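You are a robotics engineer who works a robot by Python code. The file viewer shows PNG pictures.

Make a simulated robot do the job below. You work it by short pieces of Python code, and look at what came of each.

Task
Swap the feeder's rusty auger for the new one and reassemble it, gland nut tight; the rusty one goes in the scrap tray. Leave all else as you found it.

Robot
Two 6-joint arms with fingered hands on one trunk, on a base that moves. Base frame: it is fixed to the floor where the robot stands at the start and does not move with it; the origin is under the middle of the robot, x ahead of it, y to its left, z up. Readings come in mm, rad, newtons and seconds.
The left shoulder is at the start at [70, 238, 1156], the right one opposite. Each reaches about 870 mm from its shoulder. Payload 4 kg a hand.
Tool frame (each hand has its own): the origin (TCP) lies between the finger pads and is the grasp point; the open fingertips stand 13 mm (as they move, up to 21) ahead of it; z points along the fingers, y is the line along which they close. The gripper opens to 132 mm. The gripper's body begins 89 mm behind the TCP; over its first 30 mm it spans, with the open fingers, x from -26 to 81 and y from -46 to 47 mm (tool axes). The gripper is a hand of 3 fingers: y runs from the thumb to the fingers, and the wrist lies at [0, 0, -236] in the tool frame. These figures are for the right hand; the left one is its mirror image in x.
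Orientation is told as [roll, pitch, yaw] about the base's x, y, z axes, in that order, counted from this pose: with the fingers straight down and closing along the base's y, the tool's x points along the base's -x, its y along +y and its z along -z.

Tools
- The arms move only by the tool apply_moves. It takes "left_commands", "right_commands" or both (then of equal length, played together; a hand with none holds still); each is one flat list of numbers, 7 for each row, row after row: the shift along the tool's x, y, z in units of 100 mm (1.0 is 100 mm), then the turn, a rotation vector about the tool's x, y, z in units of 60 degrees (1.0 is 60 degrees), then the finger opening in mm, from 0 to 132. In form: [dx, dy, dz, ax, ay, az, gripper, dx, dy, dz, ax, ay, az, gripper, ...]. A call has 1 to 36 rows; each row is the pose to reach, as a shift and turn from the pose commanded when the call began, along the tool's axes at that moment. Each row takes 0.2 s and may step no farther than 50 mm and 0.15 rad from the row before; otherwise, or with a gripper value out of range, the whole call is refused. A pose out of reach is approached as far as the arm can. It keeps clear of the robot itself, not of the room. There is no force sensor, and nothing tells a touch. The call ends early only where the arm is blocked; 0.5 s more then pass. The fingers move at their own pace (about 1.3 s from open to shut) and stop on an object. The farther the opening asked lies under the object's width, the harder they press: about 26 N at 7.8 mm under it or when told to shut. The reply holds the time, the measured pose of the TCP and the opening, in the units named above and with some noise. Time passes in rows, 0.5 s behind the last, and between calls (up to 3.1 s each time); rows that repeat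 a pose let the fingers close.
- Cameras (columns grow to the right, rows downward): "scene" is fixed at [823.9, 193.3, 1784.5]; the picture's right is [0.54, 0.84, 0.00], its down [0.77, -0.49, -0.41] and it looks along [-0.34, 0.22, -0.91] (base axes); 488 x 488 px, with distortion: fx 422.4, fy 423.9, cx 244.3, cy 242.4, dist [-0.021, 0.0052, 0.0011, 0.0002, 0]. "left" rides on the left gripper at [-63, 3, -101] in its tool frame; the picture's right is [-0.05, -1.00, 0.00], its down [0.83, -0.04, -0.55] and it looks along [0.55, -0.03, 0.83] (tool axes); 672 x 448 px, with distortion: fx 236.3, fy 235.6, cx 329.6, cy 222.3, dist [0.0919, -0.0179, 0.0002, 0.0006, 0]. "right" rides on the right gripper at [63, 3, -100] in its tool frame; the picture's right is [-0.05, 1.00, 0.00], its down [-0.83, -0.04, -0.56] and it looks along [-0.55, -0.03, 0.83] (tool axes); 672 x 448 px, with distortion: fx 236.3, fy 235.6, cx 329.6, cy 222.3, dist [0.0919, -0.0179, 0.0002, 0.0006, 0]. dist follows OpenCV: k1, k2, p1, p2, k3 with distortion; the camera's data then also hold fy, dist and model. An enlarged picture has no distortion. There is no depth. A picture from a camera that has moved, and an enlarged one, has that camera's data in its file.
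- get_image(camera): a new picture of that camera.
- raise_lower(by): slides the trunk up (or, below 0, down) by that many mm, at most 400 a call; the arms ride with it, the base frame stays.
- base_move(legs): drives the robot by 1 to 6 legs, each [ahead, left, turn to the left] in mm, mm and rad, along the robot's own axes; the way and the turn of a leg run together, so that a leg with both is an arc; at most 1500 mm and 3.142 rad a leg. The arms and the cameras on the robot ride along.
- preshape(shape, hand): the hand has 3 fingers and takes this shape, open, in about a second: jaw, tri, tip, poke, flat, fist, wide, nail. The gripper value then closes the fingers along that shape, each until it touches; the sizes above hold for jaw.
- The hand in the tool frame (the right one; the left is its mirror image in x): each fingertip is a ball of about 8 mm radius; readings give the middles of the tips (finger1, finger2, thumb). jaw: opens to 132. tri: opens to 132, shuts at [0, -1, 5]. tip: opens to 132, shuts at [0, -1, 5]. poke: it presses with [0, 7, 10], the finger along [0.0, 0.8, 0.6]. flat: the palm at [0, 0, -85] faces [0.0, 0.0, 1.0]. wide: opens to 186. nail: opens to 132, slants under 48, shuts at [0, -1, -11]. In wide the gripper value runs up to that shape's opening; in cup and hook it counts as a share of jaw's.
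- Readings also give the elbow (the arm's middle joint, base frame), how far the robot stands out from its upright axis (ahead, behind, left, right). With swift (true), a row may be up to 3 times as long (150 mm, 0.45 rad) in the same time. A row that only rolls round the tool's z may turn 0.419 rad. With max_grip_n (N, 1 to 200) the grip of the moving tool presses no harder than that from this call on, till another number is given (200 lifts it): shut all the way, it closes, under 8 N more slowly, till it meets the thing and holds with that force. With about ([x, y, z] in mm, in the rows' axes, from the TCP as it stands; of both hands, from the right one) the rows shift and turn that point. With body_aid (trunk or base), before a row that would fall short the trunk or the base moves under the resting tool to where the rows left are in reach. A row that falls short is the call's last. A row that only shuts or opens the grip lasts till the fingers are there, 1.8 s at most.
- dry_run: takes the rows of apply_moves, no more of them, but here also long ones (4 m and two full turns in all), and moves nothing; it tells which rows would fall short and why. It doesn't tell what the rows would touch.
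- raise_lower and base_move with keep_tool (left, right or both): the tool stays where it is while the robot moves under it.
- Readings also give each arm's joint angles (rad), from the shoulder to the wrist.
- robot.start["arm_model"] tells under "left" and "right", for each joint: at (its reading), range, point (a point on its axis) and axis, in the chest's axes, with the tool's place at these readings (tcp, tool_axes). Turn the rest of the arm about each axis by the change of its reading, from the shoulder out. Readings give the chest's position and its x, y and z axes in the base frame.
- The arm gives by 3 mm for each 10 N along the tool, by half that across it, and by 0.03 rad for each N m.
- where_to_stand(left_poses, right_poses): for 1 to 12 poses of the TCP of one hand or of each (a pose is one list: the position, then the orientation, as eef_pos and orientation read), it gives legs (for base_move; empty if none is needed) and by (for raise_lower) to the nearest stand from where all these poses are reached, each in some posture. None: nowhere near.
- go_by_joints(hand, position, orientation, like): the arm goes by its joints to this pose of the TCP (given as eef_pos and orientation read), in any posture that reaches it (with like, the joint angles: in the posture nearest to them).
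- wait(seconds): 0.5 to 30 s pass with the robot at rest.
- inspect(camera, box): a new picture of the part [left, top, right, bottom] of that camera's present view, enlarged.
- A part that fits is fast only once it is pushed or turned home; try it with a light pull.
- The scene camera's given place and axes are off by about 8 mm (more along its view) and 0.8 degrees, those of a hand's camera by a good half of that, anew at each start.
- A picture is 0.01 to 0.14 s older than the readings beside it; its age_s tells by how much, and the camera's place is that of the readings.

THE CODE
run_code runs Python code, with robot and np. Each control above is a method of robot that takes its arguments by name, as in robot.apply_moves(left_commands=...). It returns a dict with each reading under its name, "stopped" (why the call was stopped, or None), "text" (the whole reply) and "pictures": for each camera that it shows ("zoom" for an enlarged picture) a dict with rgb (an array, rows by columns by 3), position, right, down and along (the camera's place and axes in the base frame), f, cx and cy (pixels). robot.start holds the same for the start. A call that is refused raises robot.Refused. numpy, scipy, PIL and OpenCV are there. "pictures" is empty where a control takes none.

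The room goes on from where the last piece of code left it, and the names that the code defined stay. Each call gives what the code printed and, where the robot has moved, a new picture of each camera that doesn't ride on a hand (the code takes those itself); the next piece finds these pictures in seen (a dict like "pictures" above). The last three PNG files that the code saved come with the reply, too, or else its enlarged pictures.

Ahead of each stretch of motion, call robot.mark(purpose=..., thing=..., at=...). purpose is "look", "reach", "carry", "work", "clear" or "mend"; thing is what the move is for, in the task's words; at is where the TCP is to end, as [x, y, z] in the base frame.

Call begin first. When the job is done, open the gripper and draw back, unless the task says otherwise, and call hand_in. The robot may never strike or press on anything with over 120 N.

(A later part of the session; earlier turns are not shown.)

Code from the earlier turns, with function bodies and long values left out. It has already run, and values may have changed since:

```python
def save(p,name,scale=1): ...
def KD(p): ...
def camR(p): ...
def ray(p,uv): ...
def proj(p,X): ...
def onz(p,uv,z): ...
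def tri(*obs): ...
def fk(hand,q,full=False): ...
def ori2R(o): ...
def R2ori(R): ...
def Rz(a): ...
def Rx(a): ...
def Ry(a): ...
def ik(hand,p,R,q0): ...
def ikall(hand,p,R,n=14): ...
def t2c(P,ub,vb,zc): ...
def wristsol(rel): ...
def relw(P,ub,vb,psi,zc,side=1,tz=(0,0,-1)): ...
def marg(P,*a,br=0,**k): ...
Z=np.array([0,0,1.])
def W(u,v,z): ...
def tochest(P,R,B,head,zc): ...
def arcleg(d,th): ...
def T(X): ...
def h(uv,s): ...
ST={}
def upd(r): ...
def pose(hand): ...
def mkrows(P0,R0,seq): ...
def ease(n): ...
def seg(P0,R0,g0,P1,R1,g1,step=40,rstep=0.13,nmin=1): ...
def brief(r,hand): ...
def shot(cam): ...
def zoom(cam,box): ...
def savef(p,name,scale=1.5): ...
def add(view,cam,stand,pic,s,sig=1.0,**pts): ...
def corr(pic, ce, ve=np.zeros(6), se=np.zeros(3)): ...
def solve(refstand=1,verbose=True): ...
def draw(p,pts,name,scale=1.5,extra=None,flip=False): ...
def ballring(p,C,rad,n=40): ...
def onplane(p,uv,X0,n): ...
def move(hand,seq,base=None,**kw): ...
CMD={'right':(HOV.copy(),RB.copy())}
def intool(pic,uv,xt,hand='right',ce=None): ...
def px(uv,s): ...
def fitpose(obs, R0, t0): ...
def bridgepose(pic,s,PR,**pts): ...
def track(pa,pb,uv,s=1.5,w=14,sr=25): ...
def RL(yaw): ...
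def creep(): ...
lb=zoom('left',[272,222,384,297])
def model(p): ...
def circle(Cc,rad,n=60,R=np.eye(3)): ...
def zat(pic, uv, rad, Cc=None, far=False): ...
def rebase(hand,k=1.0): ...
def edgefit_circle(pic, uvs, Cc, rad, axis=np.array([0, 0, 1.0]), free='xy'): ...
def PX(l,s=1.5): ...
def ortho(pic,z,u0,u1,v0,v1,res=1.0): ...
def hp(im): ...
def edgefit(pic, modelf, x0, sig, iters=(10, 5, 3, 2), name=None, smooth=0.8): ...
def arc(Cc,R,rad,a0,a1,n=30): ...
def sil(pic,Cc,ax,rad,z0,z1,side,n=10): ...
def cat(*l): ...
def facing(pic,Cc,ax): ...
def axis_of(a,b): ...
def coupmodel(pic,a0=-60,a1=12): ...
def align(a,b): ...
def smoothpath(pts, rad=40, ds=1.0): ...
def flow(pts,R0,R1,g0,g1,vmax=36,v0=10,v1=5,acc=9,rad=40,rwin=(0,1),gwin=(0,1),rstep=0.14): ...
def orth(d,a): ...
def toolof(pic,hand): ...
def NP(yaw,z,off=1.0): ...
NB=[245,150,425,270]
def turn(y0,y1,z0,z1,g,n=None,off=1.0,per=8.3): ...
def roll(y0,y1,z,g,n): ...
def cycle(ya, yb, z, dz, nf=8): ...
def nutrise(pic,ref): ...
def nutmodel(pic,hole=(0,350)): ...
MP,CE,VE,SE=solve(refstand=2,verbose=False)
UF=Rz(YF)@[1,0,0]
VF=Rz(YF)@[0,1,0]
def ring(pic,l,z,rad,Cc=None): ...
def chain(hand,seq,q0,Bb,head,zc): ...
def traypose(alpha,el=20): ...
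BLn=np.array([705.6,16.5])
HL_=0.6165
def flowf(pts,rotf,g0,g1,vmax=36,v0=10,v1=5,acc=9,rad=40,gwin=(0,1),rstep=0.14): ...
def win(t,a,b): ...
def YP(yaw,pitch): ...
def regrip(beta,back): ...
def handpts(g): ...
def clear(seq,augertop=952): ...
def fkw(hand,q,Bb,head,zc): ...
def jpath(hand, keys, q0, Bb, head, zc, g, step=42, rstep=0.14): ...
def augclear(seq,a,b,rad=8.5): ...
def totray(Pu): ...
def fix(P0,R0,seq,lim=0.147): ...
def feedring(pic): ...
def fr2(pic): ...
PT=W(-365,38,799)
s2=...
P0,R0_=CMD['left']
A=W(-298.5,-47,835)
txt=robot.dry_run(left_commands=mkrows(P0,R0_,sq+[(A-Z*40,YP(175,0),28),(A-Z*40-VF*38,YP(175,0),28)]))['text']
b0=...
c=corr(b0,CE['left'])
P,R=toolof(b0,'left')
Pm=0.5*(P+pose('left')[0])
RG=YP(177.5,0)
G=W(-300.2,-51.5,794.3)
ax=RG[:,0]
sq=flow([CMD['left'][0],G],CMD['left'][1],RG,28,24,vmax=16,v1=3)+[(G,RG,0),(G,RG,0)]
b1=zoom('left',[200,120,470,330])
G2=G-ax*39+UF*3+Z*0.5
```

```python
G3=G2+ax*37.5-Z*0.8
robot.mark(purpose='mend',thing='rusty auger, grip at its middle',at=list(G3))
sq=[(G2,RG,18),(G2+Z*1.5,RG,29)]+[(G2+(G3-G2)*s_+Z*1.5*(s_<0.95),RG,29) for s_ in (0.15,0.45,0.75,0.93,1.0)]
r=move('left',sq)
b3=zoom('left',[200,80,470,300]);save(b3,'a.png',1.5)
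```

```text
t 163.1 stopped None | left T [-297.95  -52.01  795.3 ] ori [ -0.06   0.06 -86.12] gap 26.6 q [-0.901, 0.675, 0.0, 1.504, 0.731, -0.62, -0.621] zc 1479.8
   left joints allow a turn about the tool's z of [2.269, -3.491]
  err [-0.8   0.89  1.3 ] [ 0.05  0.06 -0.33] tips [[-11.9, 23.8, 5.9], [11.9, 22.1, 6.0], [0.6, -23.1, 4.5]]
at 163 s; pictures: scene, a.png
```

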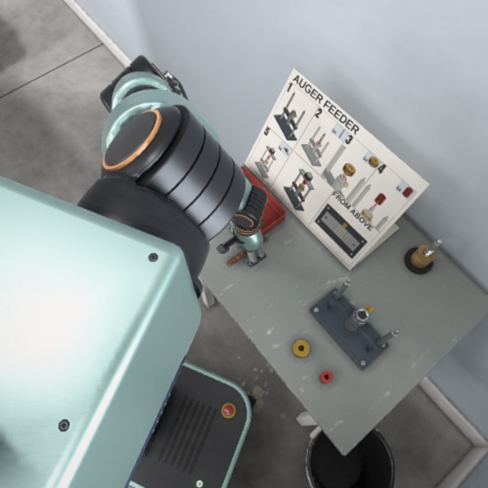

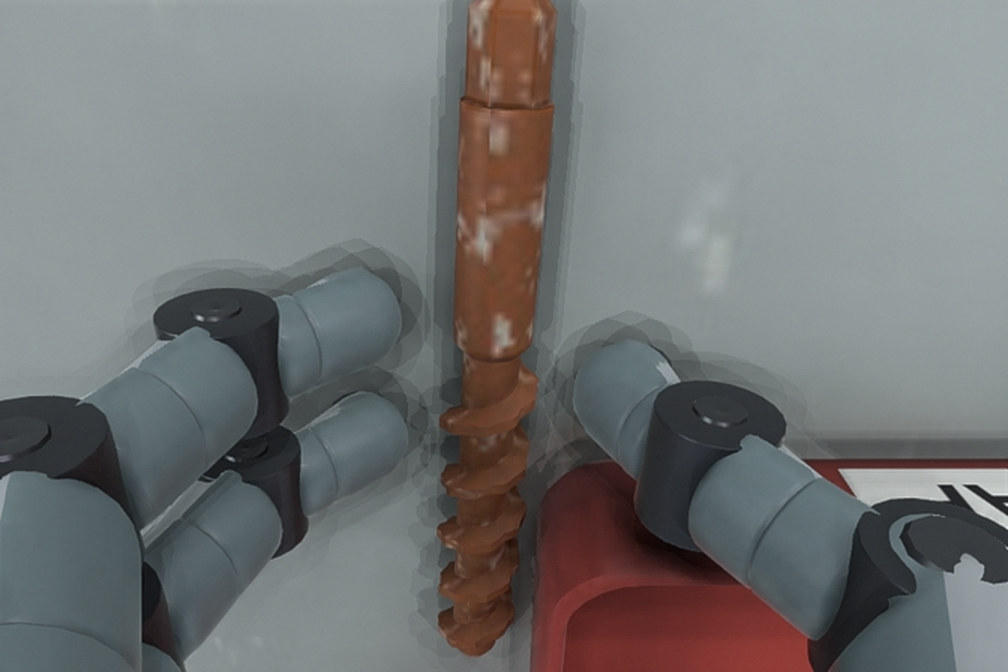

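```python
r=move('left',[(G3,RG,0),(G3,RG,0)],max_grip_n=18)
b4=zoom('left',[200,80,470,300]);save(b4,'a.png',1.5)
robot.mark(purpose='carry',thing='rusty auger, into the scrap tray',at=list(PT))
r=move('left',[(G3+Z*d+UF*d*0.2,RG,0) for d in (3,8,13)])
b5=zoom('left',[200,80,470,300]);save(b5,'b.png',1.5)
print([ (track(b4,b5,uv,w=14,sr=30)[0]*1.5).round(1) for uv in [(505,105),(495,345),(480,570)]])
```

```text
t 164.4 stopped None | left T [-296.43  -51.88  794.8 ] ori [ -0.17   0.06 -86.12] gap 10.1 q [-0.901, 0.675, 0.0, 1.504, 0.731, -0.62, -0.621] zc 1479.8
   left joints allow a turn about the tool's z of [2.269, -3.491]
  err [0.7  1.19 0.8 ] [ 0.05  0.18 -0.33] tips [[-11.9, 13.2, 4.6], [11.6, 14.1, 6.4], [-0.5, -14.0, 3.9]]
t 165.3 stopped None | left T [-294.32  -51.01  808.1 ] ori [ -0.17   0.06 -86.12] gap 10.1 q [-0.939, 0.714, 0.0, 1.564, 0.719, -0.627, -0.557] zc 1479.8
   left joints allow a turn about the tool's z of [2.443, -3.491]
  err [0.12 1.98 1.1 ] [ 0.05  0.18 -0.33] tips [[-11.9, 13.2, 4.6], [11.6, 14.1, 6.4], [-0.5, -14.0, 3.9]]
[array([0.6, 1.6]), array([0.4, 1. ]), array([ 0.2, -1.9])]
at 165 s; pictures: scene, a.png, b.png
```

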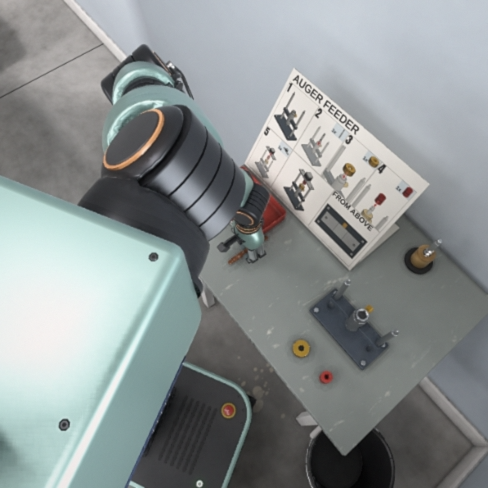

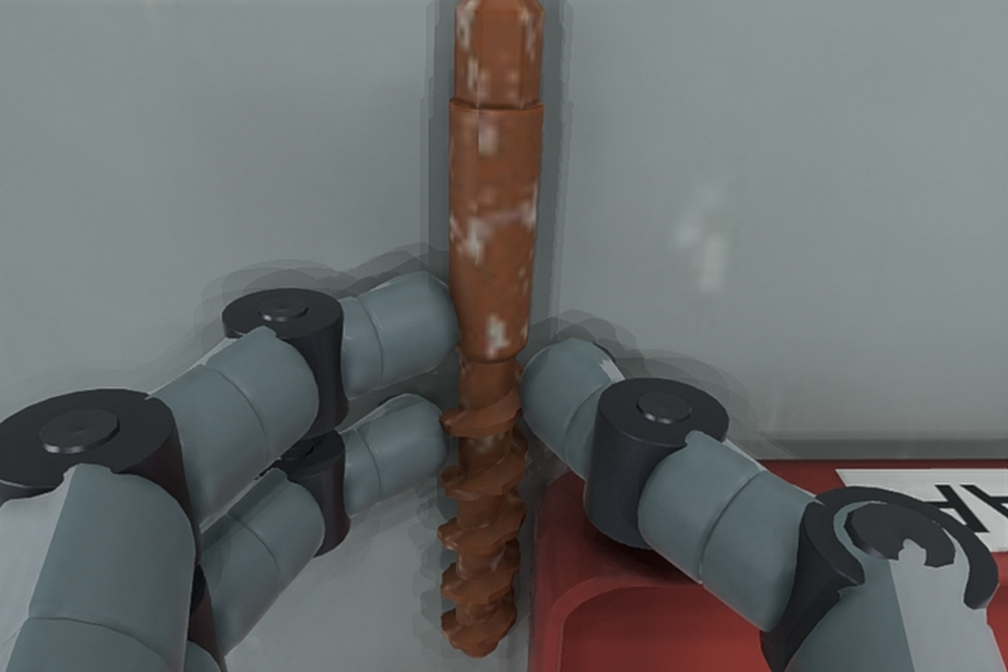

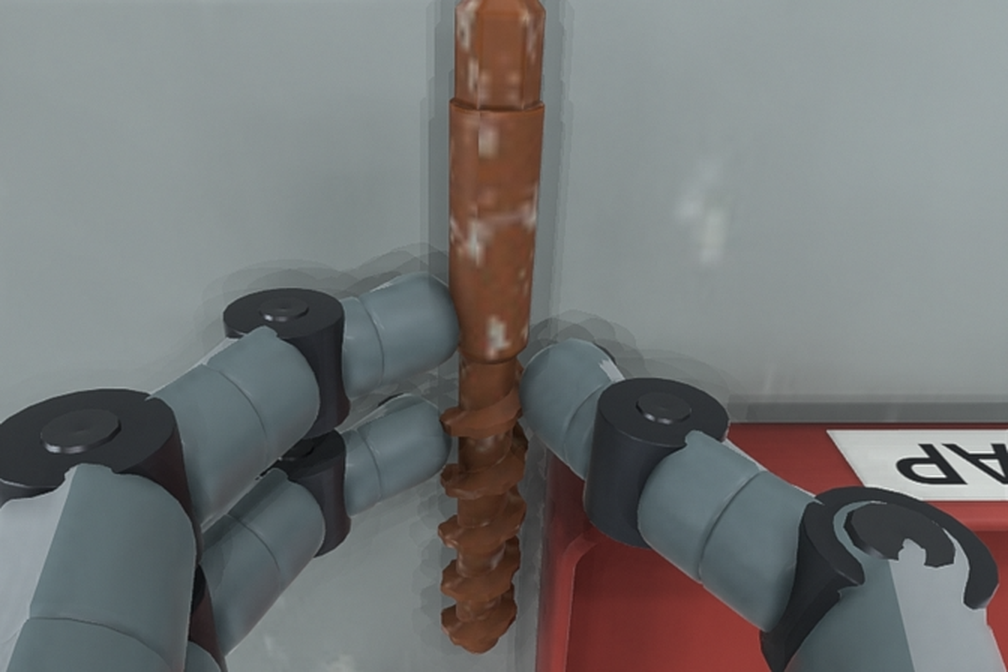

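```python
P0,R0_=CMD['left'];PT=W(-388,29,797.5)
sq=flowf([P0,np.r_[P0[:2],841],np.r_[PT[:2],839],PT],lambda t:YP(177.5+70*win(t,0.17,0.78),0),0,0,rad=[12,12],vmax=22,v0=6,v1=3,rstep=0.13);sq=fix(P0,R0_,sq)
for p,R,g in sq: print(T(p).round(),T(p+R@[-60,0,6]).round(),T(p+R@[64,0,6]).round())
txt=robot.dry_run(left_commands=mkrows(P0,R0_,sq))['text'];print(len(sq),txt)
if txt.startswith('every'):
    robot.mark(purpose='carry',thing='rusty auger, into the scrap tray',at=list(PT))
    r=move('left',sq)
    save(shot('left'),'a.png',1.5)
```

```text
[-295.  -53.  813.] [-297. -113.  807.] [-292.   11.  807.]
[-295.  -53.  825.] [-297. -113.  819.] [-292.   11.  819.]
[-300.  -48.  840.] [-301. -108.  834.] [-300.   16.  834.]
[-312.  -38.  841.] [-305.  -98.  835.] [-319.   26.  835.]
[-321.  -30.  840.] [-306.  -89.  834.] [-336.   32.  834.]
[-329.  -23.  840.] [-307.  -79.  834.] [-352.   36.  834.]
[-336.  -17.  840.] [-308.  -69.  834.] [-367.   40.  834.]
[-343.  -10.  840.] [-309.  -59.  834.] [-381.   42.  834.]
[-351.   -4.  840.] [-310.  -47.  834.] [-395.   43.  834.]
[-359.    4.  840.] [-313.  -35.  834.] [-408.   44.  834.]
[-368.   11.  839.] [-317.  -21.  833.] [-422.   46.  833.]
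[-379.   21.  839.] [-324.   -4.  833.] [-437.   48.  833.]
[-388.   29.  826.] [-332.    6.  820.] [-447.   53.  820.]
[-388.   29.  810.] [-332.    6.  804.] [-447.   53.  804.]
[-388.   29.  800.] [-332.    6.  794.] [-447.   53.  794.]
[-388.   29.  798.] [-332.    6.  792.] [-447.   53.  792.]
16 every row is in reach
left fingertips at the last pose, as now bent (base frame): [[396.0, 514.0, 794.0], [374.0, 522.0, 793.0], [377.0, 491.0, 795.0]]
t 168.9 stopped None | left T [-387.77   31.82  798.1 ] ori [  0.23  -0.06 -16.16] gap 10.1 q [-0.869, 0.815, 0.0, 1.143, 1.391, -0.49, -0.016] zc 1479.9
   left joints allow a turn about the tool's z of [2.967, -2.967]
  err [-0.09  2.83  0.6 ] [ 0.2  -0.12 -0.38] tips [[-12.1, 12.1, 5.4], [11.8, 14.3, 4.8], [-0.5, -14.0, 3.9]]
at 169 s; pictures: scene, a.png
```

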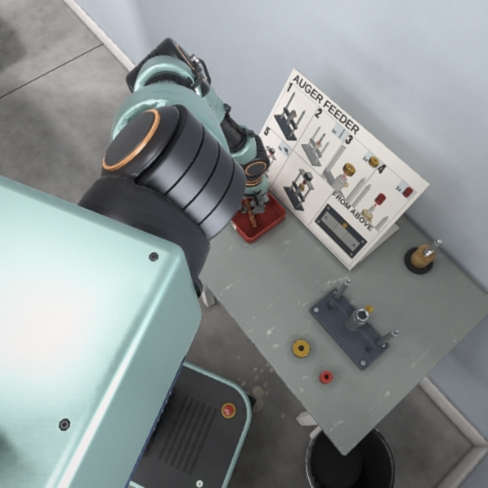

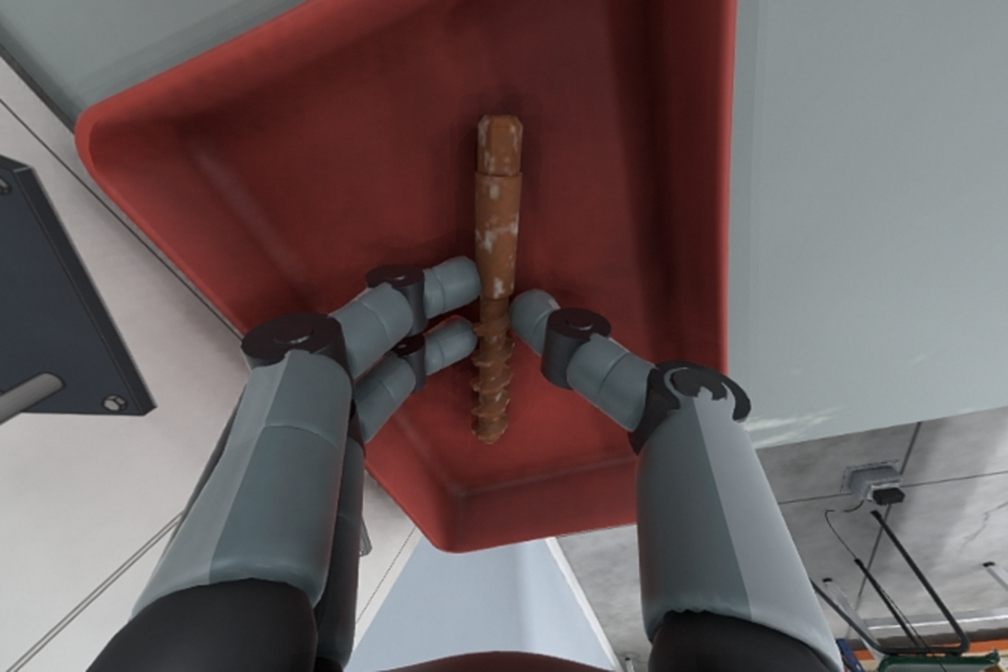

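```python
c=corr(lb,CE['left'],VE['L2'])
print('table back edge',[T(onz(c,px(uv,1.5),780)) for uv in [(5,407),(400,416),(1000,433)]])
print('stand base',T(onz(c,px((357,215),1.5),786)),T(onz(c,px((658,222),1.5),786)))
NA=W(MP['nu'],MP['nv'],0);print(T(NA),MP['nz'])
rebase('left',0.8);P0,R0_=CMD['left'];q0=np.array(ST['left_joint angles'])
RNw=YP(258,0);HN=NA+Z*1040-RNw[:,1]*3.7
sq_n=jpath('left',[(P0,R0_,q0),(P0+Z*45+UF*5,R0_,None),(W(-200,5,905),YP(250,0),None),(W(-95,-5,1025),YP(255,0),None),(W(-10,110,1048),RNw,None),(HN,RNw,None)],q0,BLn,HL_,1480,28,step=46)
sq_n=fix(P0,R0_,sq_n);print(len(sq_n))
for (p,R,g),q in zip(sq_n,chain('left',sq_n,q0,BLn,HL_,1480)): print(T(p).round(),q)
print(robot.dry_run(left_commands=mkrows(P0,R0_,sq_n))['text'],clear(sq_n,None))
for z in (935,894): print(ik('left',*tochest(NA+Z*z,RNw,BLn,HL_,1375),[0.6,0.7,0,0.8,0.7,-1.5,1]))
```

```text
table back edge [array([124.93, 355.73, 780.  ]), array([ 23.09, 354.47, 780.  ]), array([-133.85,  353.73,  780.  ])]
stand base [ 34.56 282.81 786.  ] [-37.3  281.73 786.  ]
[ -0.89 284.17   0.  ] 911.1142774734686
Traceback (most recent call last):
  File "code88", line 8, in <module>
    sq_n=jpath('left',[(P0,R0_,q0),(P0+Z*45+UF*5,R0_,None),(W(-200,5,905),YP(250,0),None),(W(-95,-5,1025),YP(255,0),None),(W(-10,110,1048),RNw,None),(HN,RNw,None)],q0,BLn,HL_,1480,28,step=46)
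  File "code67", line 8, in jpath
    q,e=ik(hand,*tochest(P,R,Bb,head,zc),q if qg is None else qg);assert e<0.5,(T(P),e);qs.append(q)
                                                                         ^^^^^
AssertionError: (array([ -95.,   -5., 1025.]), np.float64(14.595988583706257))
at 169 s; pictures: none, as the robot has not moved
```

```python
sq_n=jpath('left',[(P0,R0_,q0),(P0+Z*45+UF*8,R0_,None),(W(-220,-15,885),YP(250,0),None),(W(-75,-50,970),YP(255,0),None),(W(0,10,1040),RNw,None),(W(3,150,1046),RNw,None),(HN,RNw,None)],q0,BLn,HL_,1480,28,step=46)
sq_n=fix(P0,R0_,sq_n);print(len(sq_n))
for (p,R,g),q in zip(sq_n,chain('left',sq_n,q0,BLn,HL_,1480)): print(T(p).round(),q)
print(robot.dry_run(left_commands=mkrows(P0,R0_,sq_n))['text'],clear(sq_n,None))
for z in (935,894): print(ik('left',*tochest(NA+Z*z,RNw,BLn,HL_,1375),[0.6,0.7,0,0.8,0.7,-1.5,1]))
```

```text
25
[-390.   34.  803.] [-0.88  0.83  1.15  1.39 -0.49  0.    0.  ]
[-396.   38.  818.] [-0.94  0.88  1.21  1.39 -0.46  0.06  0.  ]
[-385.   33.  842.] [-1.07  0.98  1.35  1.38 -0.41  0.22  0.  ]
[-350.   23.  845.] [-1.07  0.99  1.42  1.36 -0.42  0.32  0.  ]
[-308.    7.  851.] [-1.07  1.01  1.53  1.27 -0.45  0.5   0.  ]
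[-266.   -8.  863.] [-1.04  1.03  1.67  1.03 -0.55  0.79  0.  ]
[-225.  -13.  882.] [-1.    1.04  1.82  0.78 -0.73  1.05  0.  ]
[-189.  -32.  900.] [-0.94  1.01  1.93  0.73 -0.87  1.13  0.  ]
[-151.  -50.  918.] [-0.87  0.95  2.03  0.69 -1.03  1.18  0.  ]
[-114.  -61.  940.] [-0.77  0.88  2.1   0.67 -1.19  1.21  0.  ]
[-78. -54. 967.] [-0.64  0.83  2.15  0.66 -1.36  1.24  0.  ]
[-52. -27. 993.] [-0.49  0.83  2.14  0.69 -1.52  1.23  0.  ]
[ -24.   -5. 1022.] [-0.34  0.83  2.11  0.76 -1.64  1.23  0.  ]
[   8.   17. 1045.] [-0.22  0.83  2.06  0.82 -1.67  1.22  0.  ]
[  16.   60. 1048.] [-0.13  0.87  1.93  0.87 -1.66  1.13  0.  ]
[  10.   98. 1046.] [-0.08  0.9   1.8   0.9  -1.64  1.04  0.  ]
[   4.  133. 1045.] [-0.02  0.91  1.68  0.91 -1.62  0.95  0.  ]
[   3.  164. 1047.] [ 0.05  0.91  1.57  0.91 -1.61  0.87  0.  ]
[   2.  193. 1049.] [ 0.11  0.9   1.46  0.9  -1.61  0.79  0.  ]
[   1.  218. 1049.] [ 0.18  0.89  1.36  0.87 -1.6   0.72  0.  ]
[  -1.  240. 1049.] [ 0.26  0.87  1.25  0.83 -1.59  0.65  0.  ]
[  -2.  257. 1047.] [ 0.33  0.85  1.15  0.79 -1.59  0.57  0.  ]
[  -3.  270. 1044.] [ 0.4   0.83  1.05  0.74 -1.58  0.5   0.  ]
[  -2.  278. 1042.] [ 0.46  0.81  0.97  0.71 -1.58  0.45  0.  ]
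[  -2.  281. 1040.] [ 0.48  0.8   0.93  0.69 -1.58  0.42  0.  ]
every row is in reach
left fingertips at the last pose, as now bent (base frame): [[749.0, 807.0, 1036.0], [726.0, 812.0, 1036.0], [735.0, 783.0, 1037.0]] {'postL': 2.7, 'postR': 59.5, 'barrel': 79.1, 'nut': 148.5, 'coup': 190.7}
(array([ 0.51,  0.79,  0.  ,  0.9 ,  0.67, -1.57,  0.4 ]), np.float64(5.348875703190225e-13))
(array([ 0.55,  0.74,  0.  ,  0.75,  0.62, -1.46,  0.34]), np.float64(2.4460987997906116e-13))
at 169 s; pictures: scene
```

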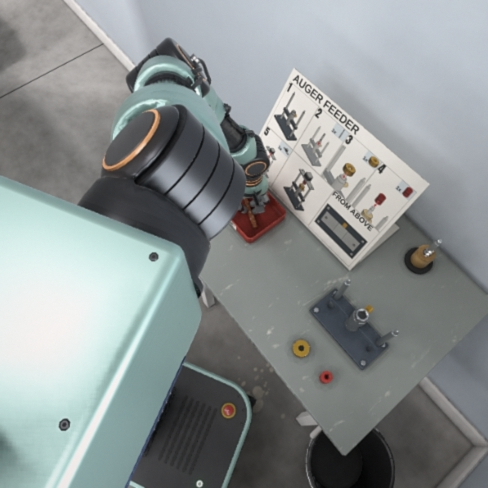

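```python
P1=P0+Z*28
sq_n=[(P0,R0_,20),(P0+Z*2,R0_,30),(P0+Z*12,R0_,30),(P1,R0_,30)]+jpath('left',[(P1,R0_,q0),(W(-350,25,846),R0_,None),(W(-220,-20,885),YP(250,0),None),(W(-60,-72,975),YP(255,0),None),(W(5,10,1040),RNw,None),(W(3,150,1046),RNw,None),(HN,RNw,None)],q0,BLn,HL_,1480,28,step=46)[1:]
sq_n=fix(P0,R0_,sq_n);cl=clear(sq_n,None);txt=robot.dry_run(left_commands=mkrows(P0,R0_,sq_n))['text']
print(len(sq_n),[T(p).round().tolist() for p,_,_ in sq_n[:16]],txt,cl)
if txt.startswith('every') and min(cl.values())>14:
    robot.mark(purpose='clear',thing='rusty auger in the scrap tray',at=list(P1))
    r=move('left',sq_n[:2])
    robot.mark(purpose='reach',thing='new auger',at=list(NA+Z*894))
    r=move('left',sq_n[2:])
    L13=shot('left');save(L13,'a.png',1.5);c0=zoom('left',[260,90,410,190]);save(c0,'b.png',1.5);_=creep()
```

```text
28 [[-388.0, 31.0, 798.0], [-388.0, 31.0, 800.0], [-388.0, 31.0, 810.0], [-388.0, 31.0, 826.0], [-369.0, 30.0, 841.0], [-344.0, 24.0, 847.0], [-309.0, 13.0, 852.0], [-267.0, -3.0, 863.0], [-228.0, -17.0, 881.0], [-191.0, -37.0, 899.0], [-155.0, -60.0, 916.0], [-118.0, -76.0, 936.0], [-80.0, -81.0, 960.0], [-48.0, -61.0, 985.0], [-23.0, -32.0, 1009.0], [-1.0, 0.0, 1034.0]] every row is in reach
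left fingertips at the last pose, as now bent (base frame): [[749.0, 807.0, 1036.0], [726.0, 812.0, 1036.0], [735.0, 783.0, 1037.0]] {'postL': 23.6, 'postR': 57.2, 'barrel': 83.8, 'nut': 141.9, 'coup': 179.7}
t 170.3 stopped None | left T [-388.17   30.06  800.3 ] ori [  0.23  -0.06 -16.16] gap 29.4 q [-0.878, 0.82, 0.0, 1.154, 1.389, -0.487, -0.003] zc 1479.8
   left joints allow a turn about the tool's z of [2.967, -2.967]
  err [-0.22 -1.23  0.32] [ 0.04 -0.02 -0.08] tips [[-11.7, 22.4, 5.6], [12.2, 23.0, 5.9], [0.6, -24.8, 3.9]]
t 176.1 stopped None | left T [  -3.91  281.79 1039.5 ] ori [-0.23  0.11 -5.16] gap 26.2 q [0.456, 0.815, 0.0, 0.97, 0.712, -1.587, 0.44] zc 1480.5
   left joints allow a turn about the tool's z of [3.316, -2.443]
  err [-2.4   0.99 -0.5 ] [-0.22  0.13  0.12] tips [[-12.7, 22.0, 6.2], [11.8, 21.7, 6.6], [-0.5, -22.6, 4.8]]
bridge [[0.3, -0.8], [0.4, 1.0], [-0.0, -0.1], [-0.0, 0.2], [-0.8, 0.4]] 34.3
at 176 s; pictures: scene, a.png, b.png
```

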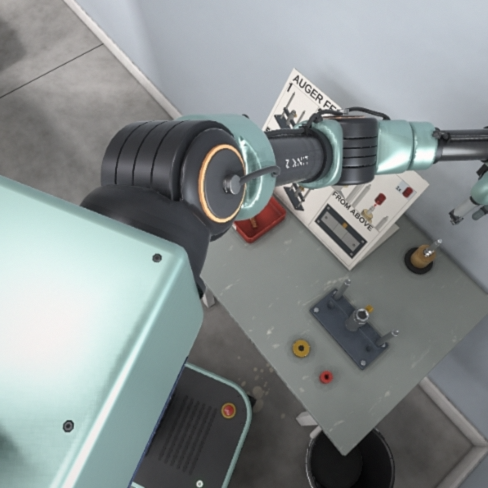

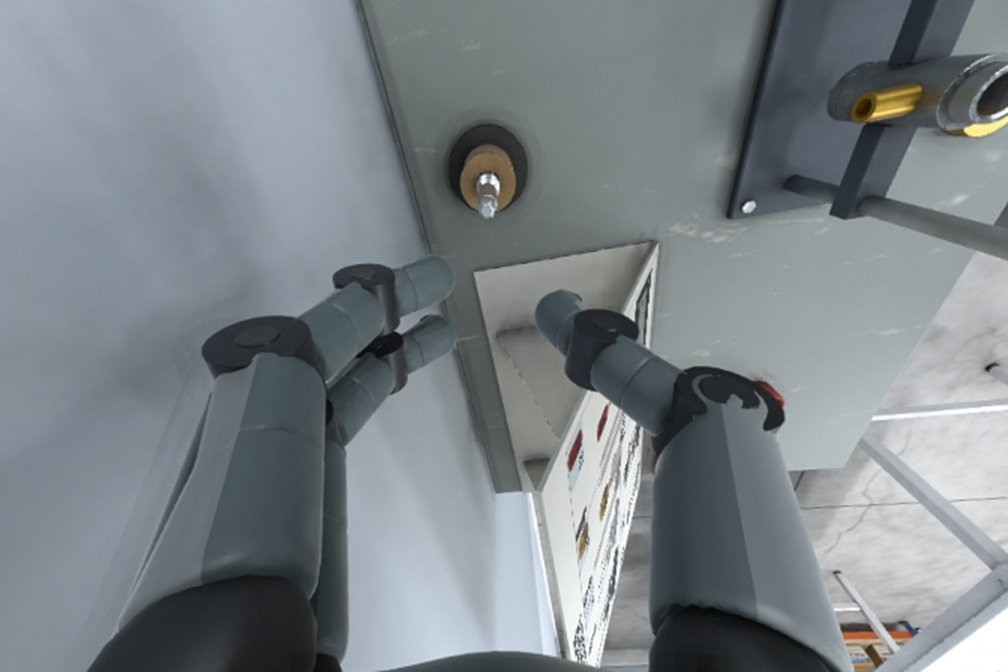

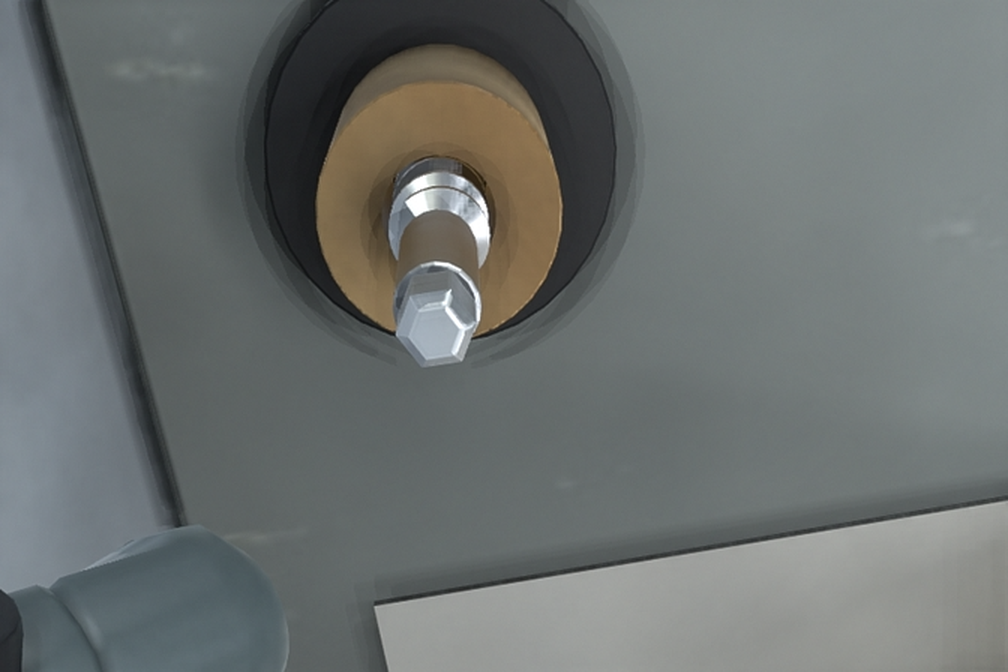

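```python
c=corr(c0,CE['left'])
print('top',T(onz(c,px((434,335),1.5),911)),'stand',T(0.5*(onz(c,px((316,212),1.5),836)+onz(c,px((563,212),1.5),836))))
c=corr(L13,CE['left']);print('board foot',T(onz(c,px((475,271),1.5),782)),T(onz(c,px((657,241),1.5),782)),'top corner',T(onz(c,px((575,672),1.5),1000)))
Pq=W(-364.6,39.19,808.2);Rq=YP(100,0);cS=corr(s2,CE['scene'])
for uv in [(577,270),(575,308),(547,338),(520,275),(548,243),(548,300)]:
    print([ (Rq.T@(onplane(cS,px(uv,1.5),Pq+Rq[:,1]*yy,Rq[:,1])-Pq)).round().tolist() for yy in (-10,3,16)])
s4=zoom('scene',[406,150,488,232]);save(s4,'a.png',2)
s5=zoom('scene',[205,170,287,252]);save(s5,'b.png',2)
```

```text
top [ -0.34 284.64 911.  ] stand [  0.81 283.92 836.  ]
board foot [-94.57 314.2  782.  ] [-92.24 124.17 782.  ] top corner [-515.62  265.39 1000.  ]
[[37.0, -10.0, -125.0], [45.0, 3.0, -150.0], [53.0, 16.0, -176.0]]
[[38.0, -10.0, -102.0], [46.0, 3.0, -128.0], [55.0, 16.0, -154.0]]
[[29.0, -10.0, -71.0], [37.0, 3.0, -98.0], [46.0, 16.0, -125.0]]
[[15.0, -10.0, -97.0], [24.0, 3.0, -124.0], [33.0, 16.0, -150.0]]
[[25.0, -10.0, -128.0], [33.0, 3.0, -153.0], [42.0, 16.0, -179.0]]
[[27.0, -10.0, -95.0], [36.0, 3.0, -121.0], [44.0, 16.0, -148.0]]
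at 176 s; pictures: a.png, b.png
```

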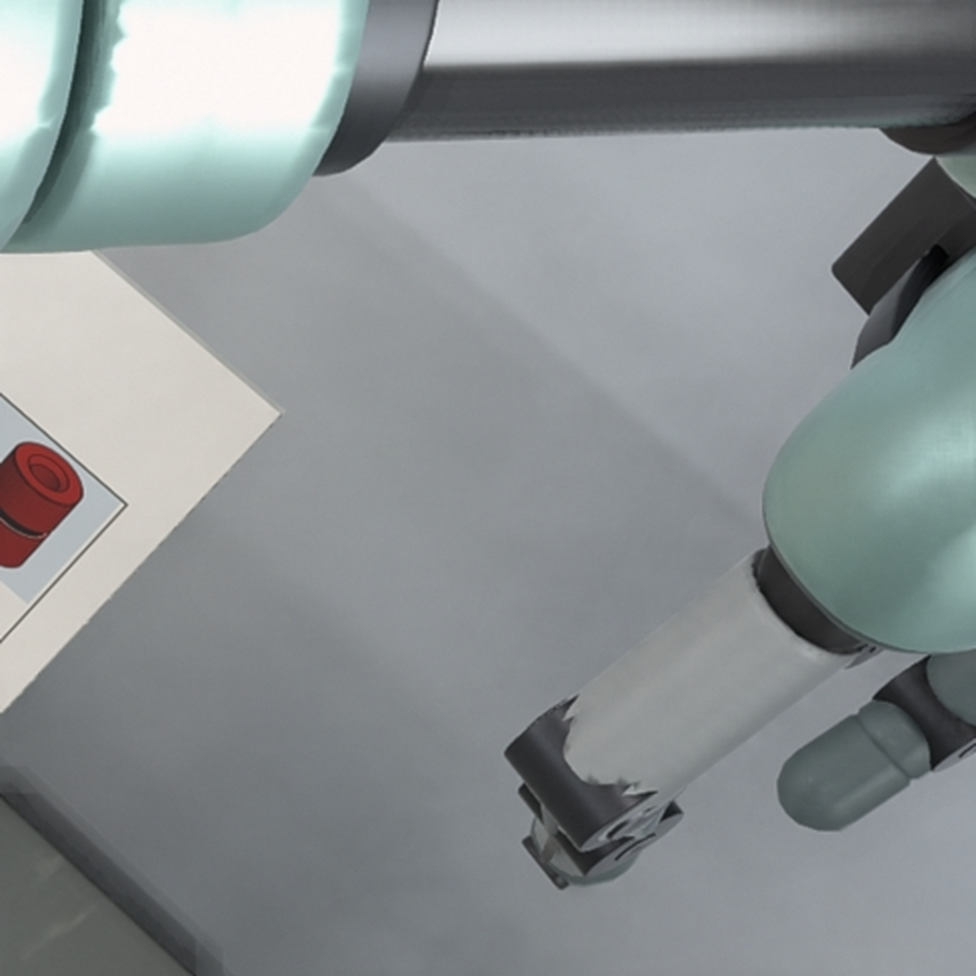

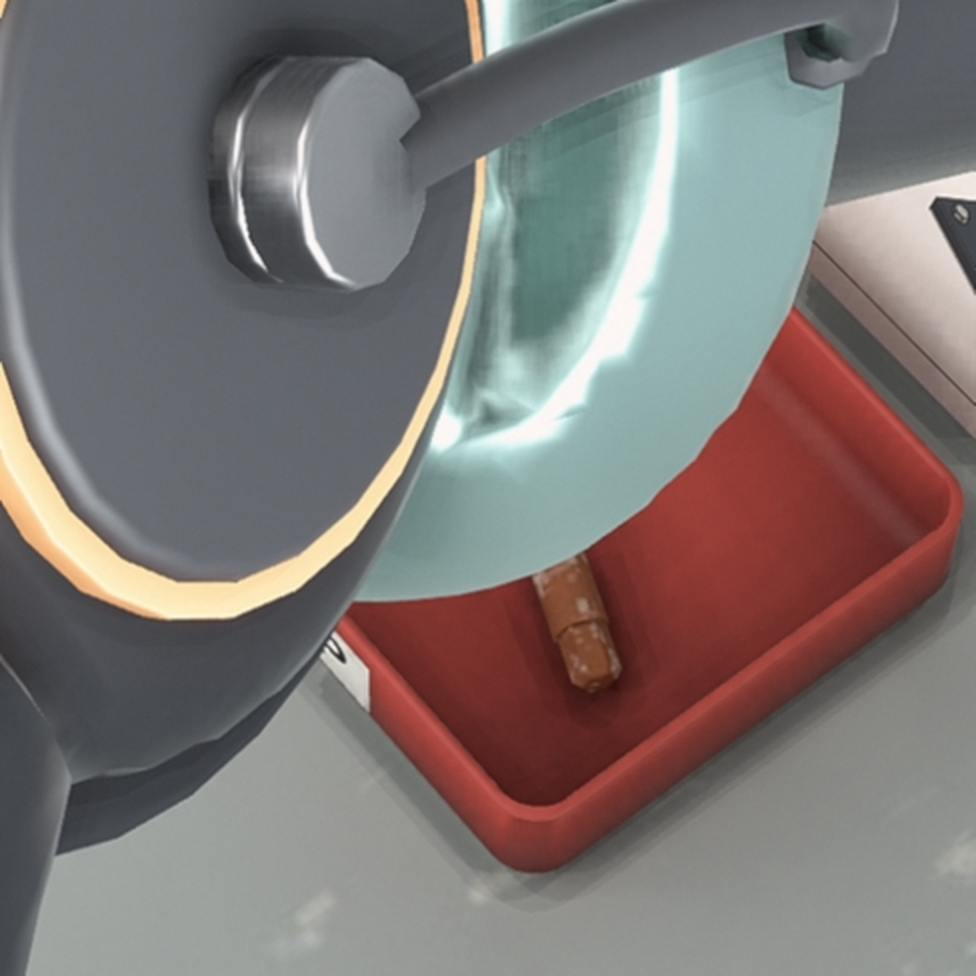

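```python
robot.mark(purpose='reach',thing='new auger',at=list(NA+Z*894))
r=upd(robot.raise_lower(by=-105));brief(r,'left');brief(r,'right')
CMD['left']=(CMD['left'][0]-Z*105,CMD['left'][1])
c1=zoom('left',[255,120,415,250]);save(c1,'b.png',1.5)
c=corr(c1,CE['left']);P,R=toolof(c1,'left');print(T(P))
draw(c,circle(W(-0.3,284.5,911),4.3,12)+circle(W(-0.3,284.5,899.5),6.45,20)+circle(W(0.8,284,836),23,40),'a.png')
```

```text
t 177.9 stopped None | left T [ -3.5  282.75 936.8 ] ori [-0.11  0.   -5.16] gap 26.2 q [0.454, 0.817, 0.0, 0.976, 0.716, -1.588, 0.443] zc 1375.7
t 177.9 stopped None | right T [ 443.41 -484.04  964.6 ] ori [  0.11 -25.1   20.97] gap 34.3 q [0.007, 0.023, 0.0, 2.058, -0.084, -1.635, -1.339] zc 1375.7
[ -3.69 280.8  935.93]
at 178 s; pictures: scene, b.png, a.png
```

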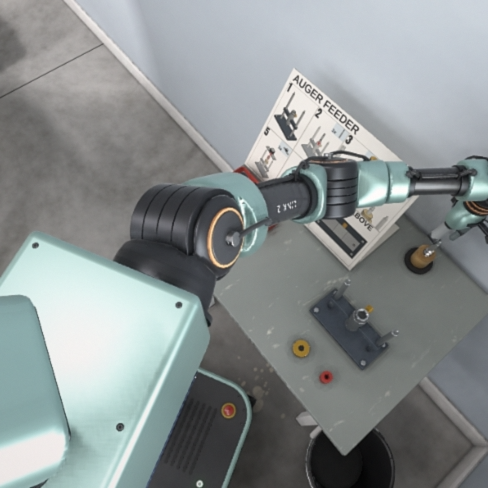

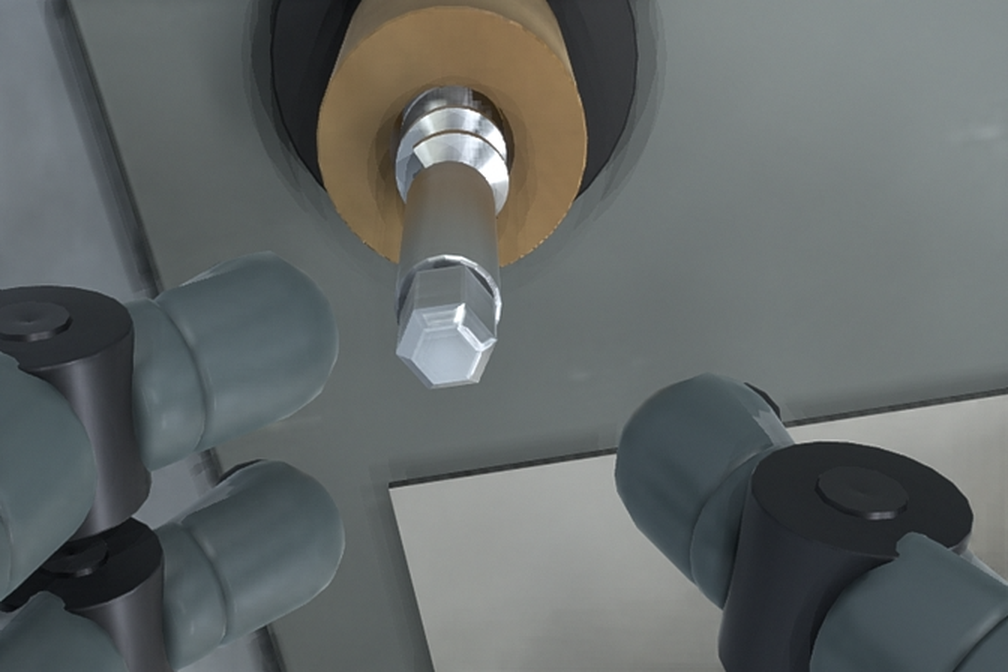

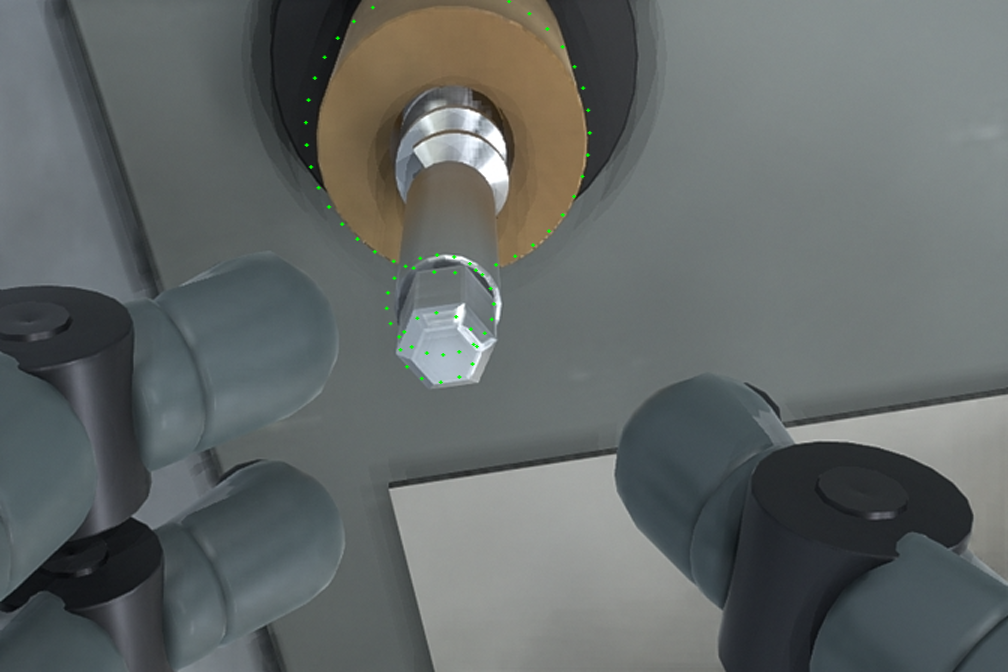

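```python
top=onz(c,px((446,351),1.5),911);sh=0.5*(onz(c,px((397,305),1.5),899.5)+onz(c,px((502,305),1.5),899.5))
print(R.T@(top-P),R.T@(sh-P),T(top))
sxy=R.T@(top-P)
Pc,Rc=CMD['left']
G=Pc+R@np.array([sxy[0]-0.2,sxy[1]-2.8,0])-Z*(P[2]*0.5+pose('left')[0][2]*0.5-893.5)
robot.mark(purpose='reach',thing='new auger',at=list(G))
sq=flow([Pc,np.r_[G[:2],Pc[2]-12],G],Rc,Rc,28,20,vmax=16,v0=8,v1=4,rad=6)
r=move('left',sq)
c2=zoom('left',NB);save(c2,'a.png',1.5)
r=move('left',[(G,Rc,0),(G,Rc,0)],max_grip_n=9)
c3=zoom('left',NB);save(c3,'b.png',1.5)
```

```text
[-2.25  3.5  24.91] [-2.79  3.26 36.41] [ -0.85 283.7  911.  ]
t 179.4 stopped None | left T [  1.96 282.14 893.3 ] ori [-0.23  0.11 -5.16] gap 21.5 q [0.506, 0.747, 0.0, 0.812, 0.641, -1.482, 0.375] zc 1375.6
   left joints allow a turn about the tool's z of [3.316, -2.618]
  err [0.9  1.51 1.17] [-0.22  0.13  0.12] tips [[-12.5, 18.0, 4.2], [12.4, 18.0, 4.2], [0.0, -20.6, 4.0]]
t 180.9 stopped None | left T [  0.28 282.43 891.3 ] ori [-0.23  0.11 -5.16] gap 4.1 q [0.503, 0.747, 0.0, 0.813, 0.642, -1.48, 0.377] zc 1375.9
   left joints allow a turn about the tool's z of [3.316, -2.618]
  err [-0.8   1.61 -0.83] [-0.22  0.13  0.12] tips [[-12.2, 4.8, 3.7], [12.3, 9.2, 4.6], [0.2, -9.6, 2.6]]
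at 181 s; pictures: scene, a.png, b.png
```

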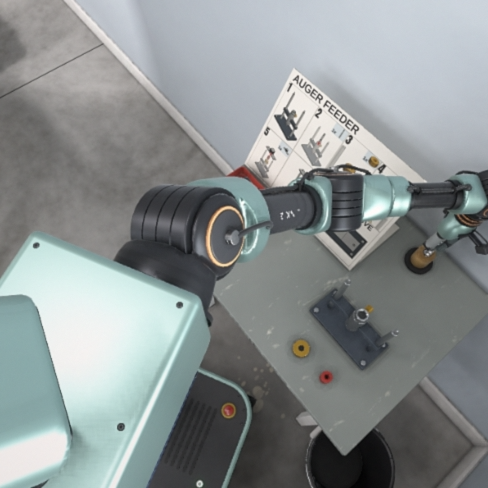

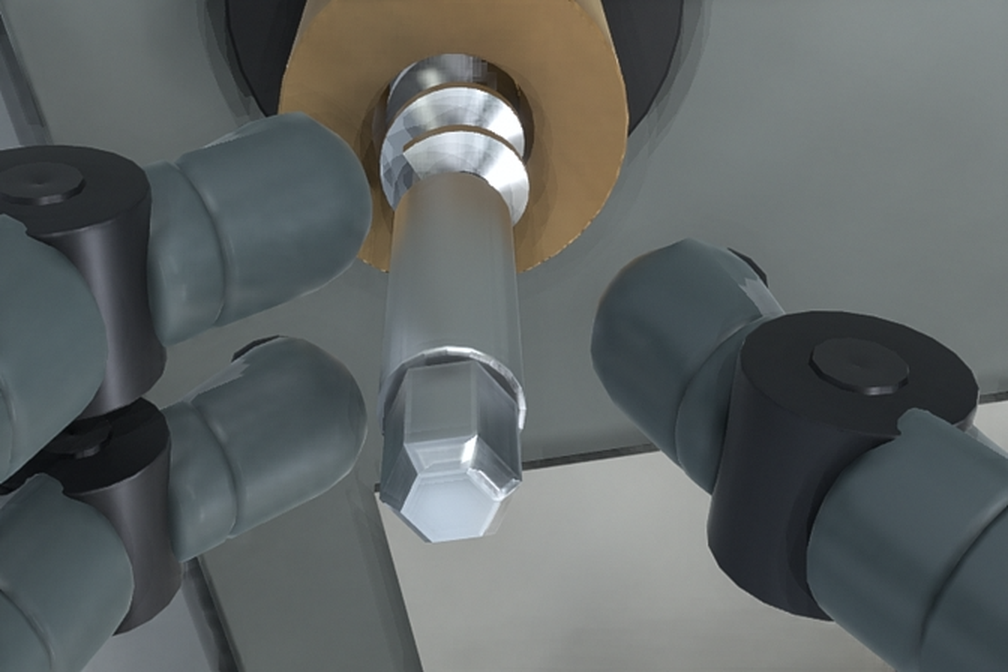

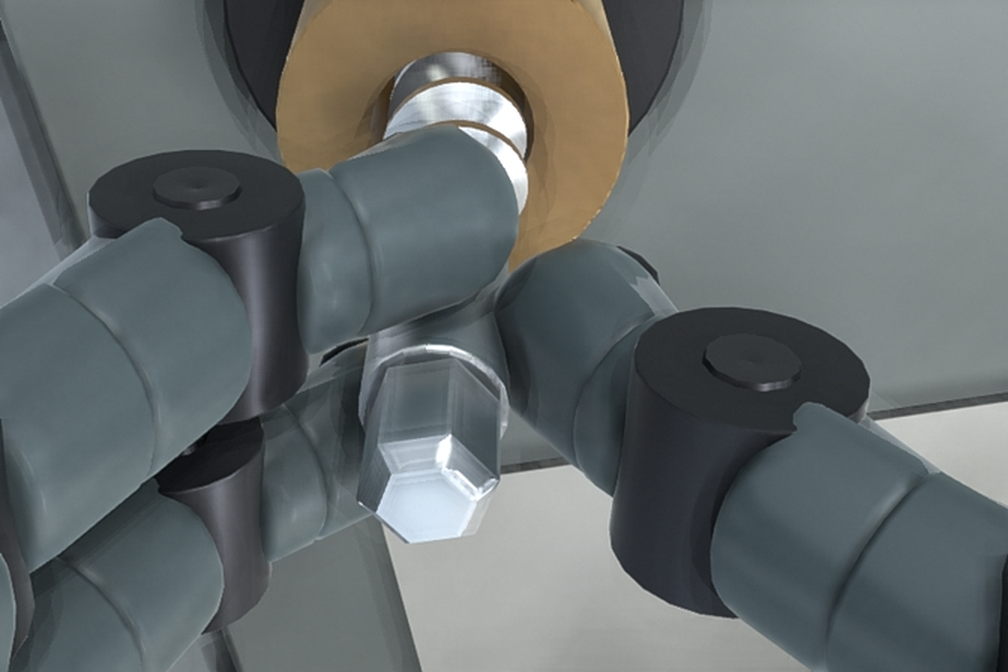

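```python
robot.mark(purpose='carry',thing='new auger, out of its stand',at=list(G+Z*117))
r=move('left',[(G+Z*d,Rc,0) for d in (3,8,12)])
c4=zoom('left',NB);save(c4,'b.png',1.5)
print([ (track(c3,c4,uv,w=16,sr=30)[0]*1.5).round(1) for uv in [(435,350),(430,505)]])
save(zoom('scene',[385,215,467,297]),'a.png',1.5)
```

```text
t 181.8 stopped None | left T [ -0.48 282.82 905.5 ] ori [-0.23  0.11 -5.16] gap 2.3 q [0.489, 0.766, 0.0, 0.862, 0.66, -1.513, 0.394] zc 1375.9
   left joints allow a turn about the tool's z of [3.316, -2.618]
  err [-1.6   1.91  1.37] [-0.22  0.13  0.12] tips [[-12.2, 4.8, 3.7], [12.3, 9.2, 4.6], [0.4, -9.3, 4.1]]
[array([-1.5, -1.5]), array([-1.7, -1.1])]
at 182 s; pictures: scene, b.png, a.png
```

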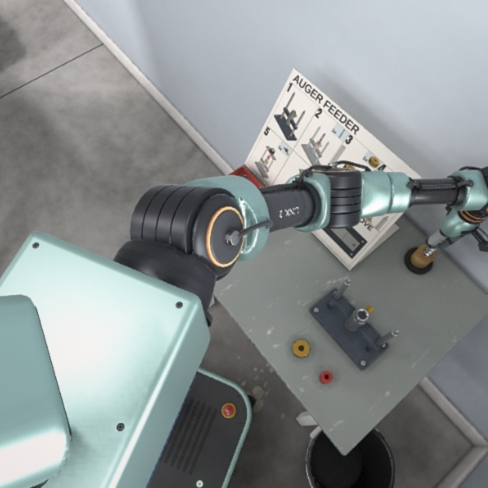

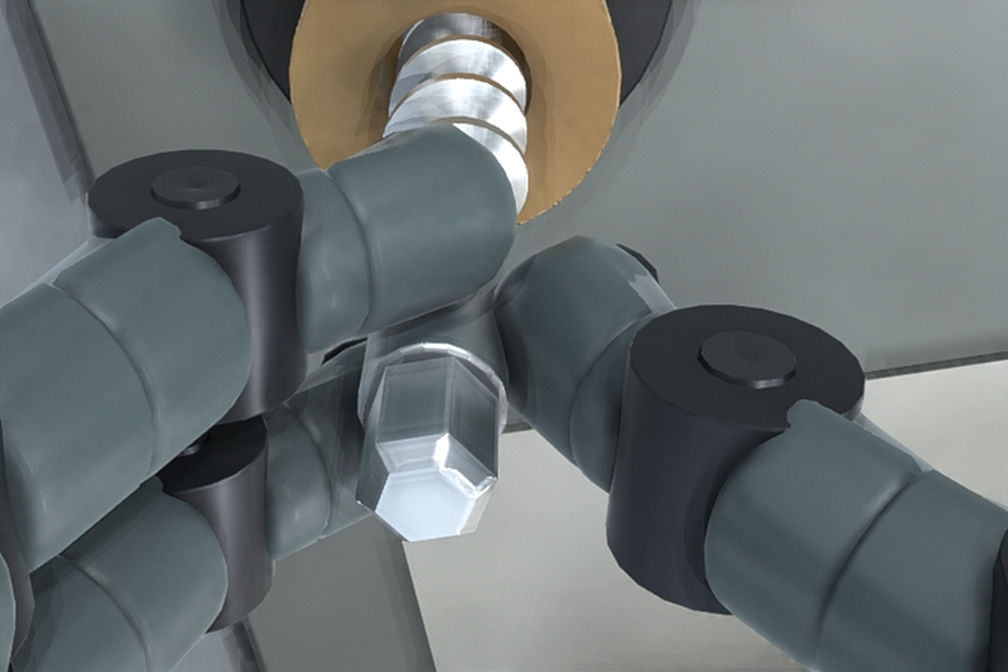

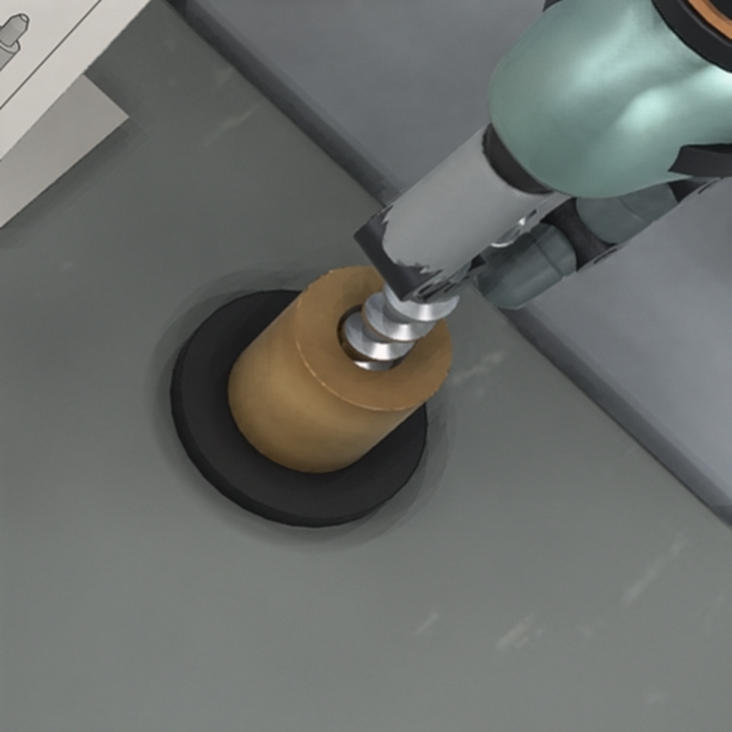

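```python
r=upd(robot.raise_lower(by=105));brief(r,'left');brief(r,'right');print(ST['left_fingertips'])
CMD['left']=(CMD['left'][0]+Z*105,CMD['left'][1])
c5=zoom('left',NB);c6=zoom('left',[255,105,415,255]);save(c6,'b.png',1.5)
print([ (track(c4,c5,uv,w=16,sr=30)[0]*1.5).round(1) for uv in [(435,350),(430,505)]])
s6=zoom('scene',[398,195,488,285]);save(s6,'a.png',2);_=creep()
```

```text
t 183.7 stopped None | left T [   0.13  281.94 1010.2 ] ori [-0.23  0.11 -5.16] gap 0.1 q [0.489, 0.766, 0.0, 0.864, 0.661, -1.517, 0.396] zc 1479.3
t 183.7 stopped None | right T [ 443.01 -482.19 1067.3 ] ori [  0.   -24.98  20.97] gap 34.3 q [0.007, 0.021, 0.0, 2.056, -0.086, -1.635, -1.34] zc 1479.3
[[-11.9, 5.9, 4.5], [11.7, 9.7, 5.6], [0.0, -9.0, 4.0]]
[array([-6.4, -7.4]), array([-10.2, -12.2])]
bridge [[0.2, -0.7], [0.6, 0.7], [-0.0, -0.2], [0.0, 0.1], [-1.1, 0.2]] 34.3
at 184 s; pictures: scene, b.png, a.png
```

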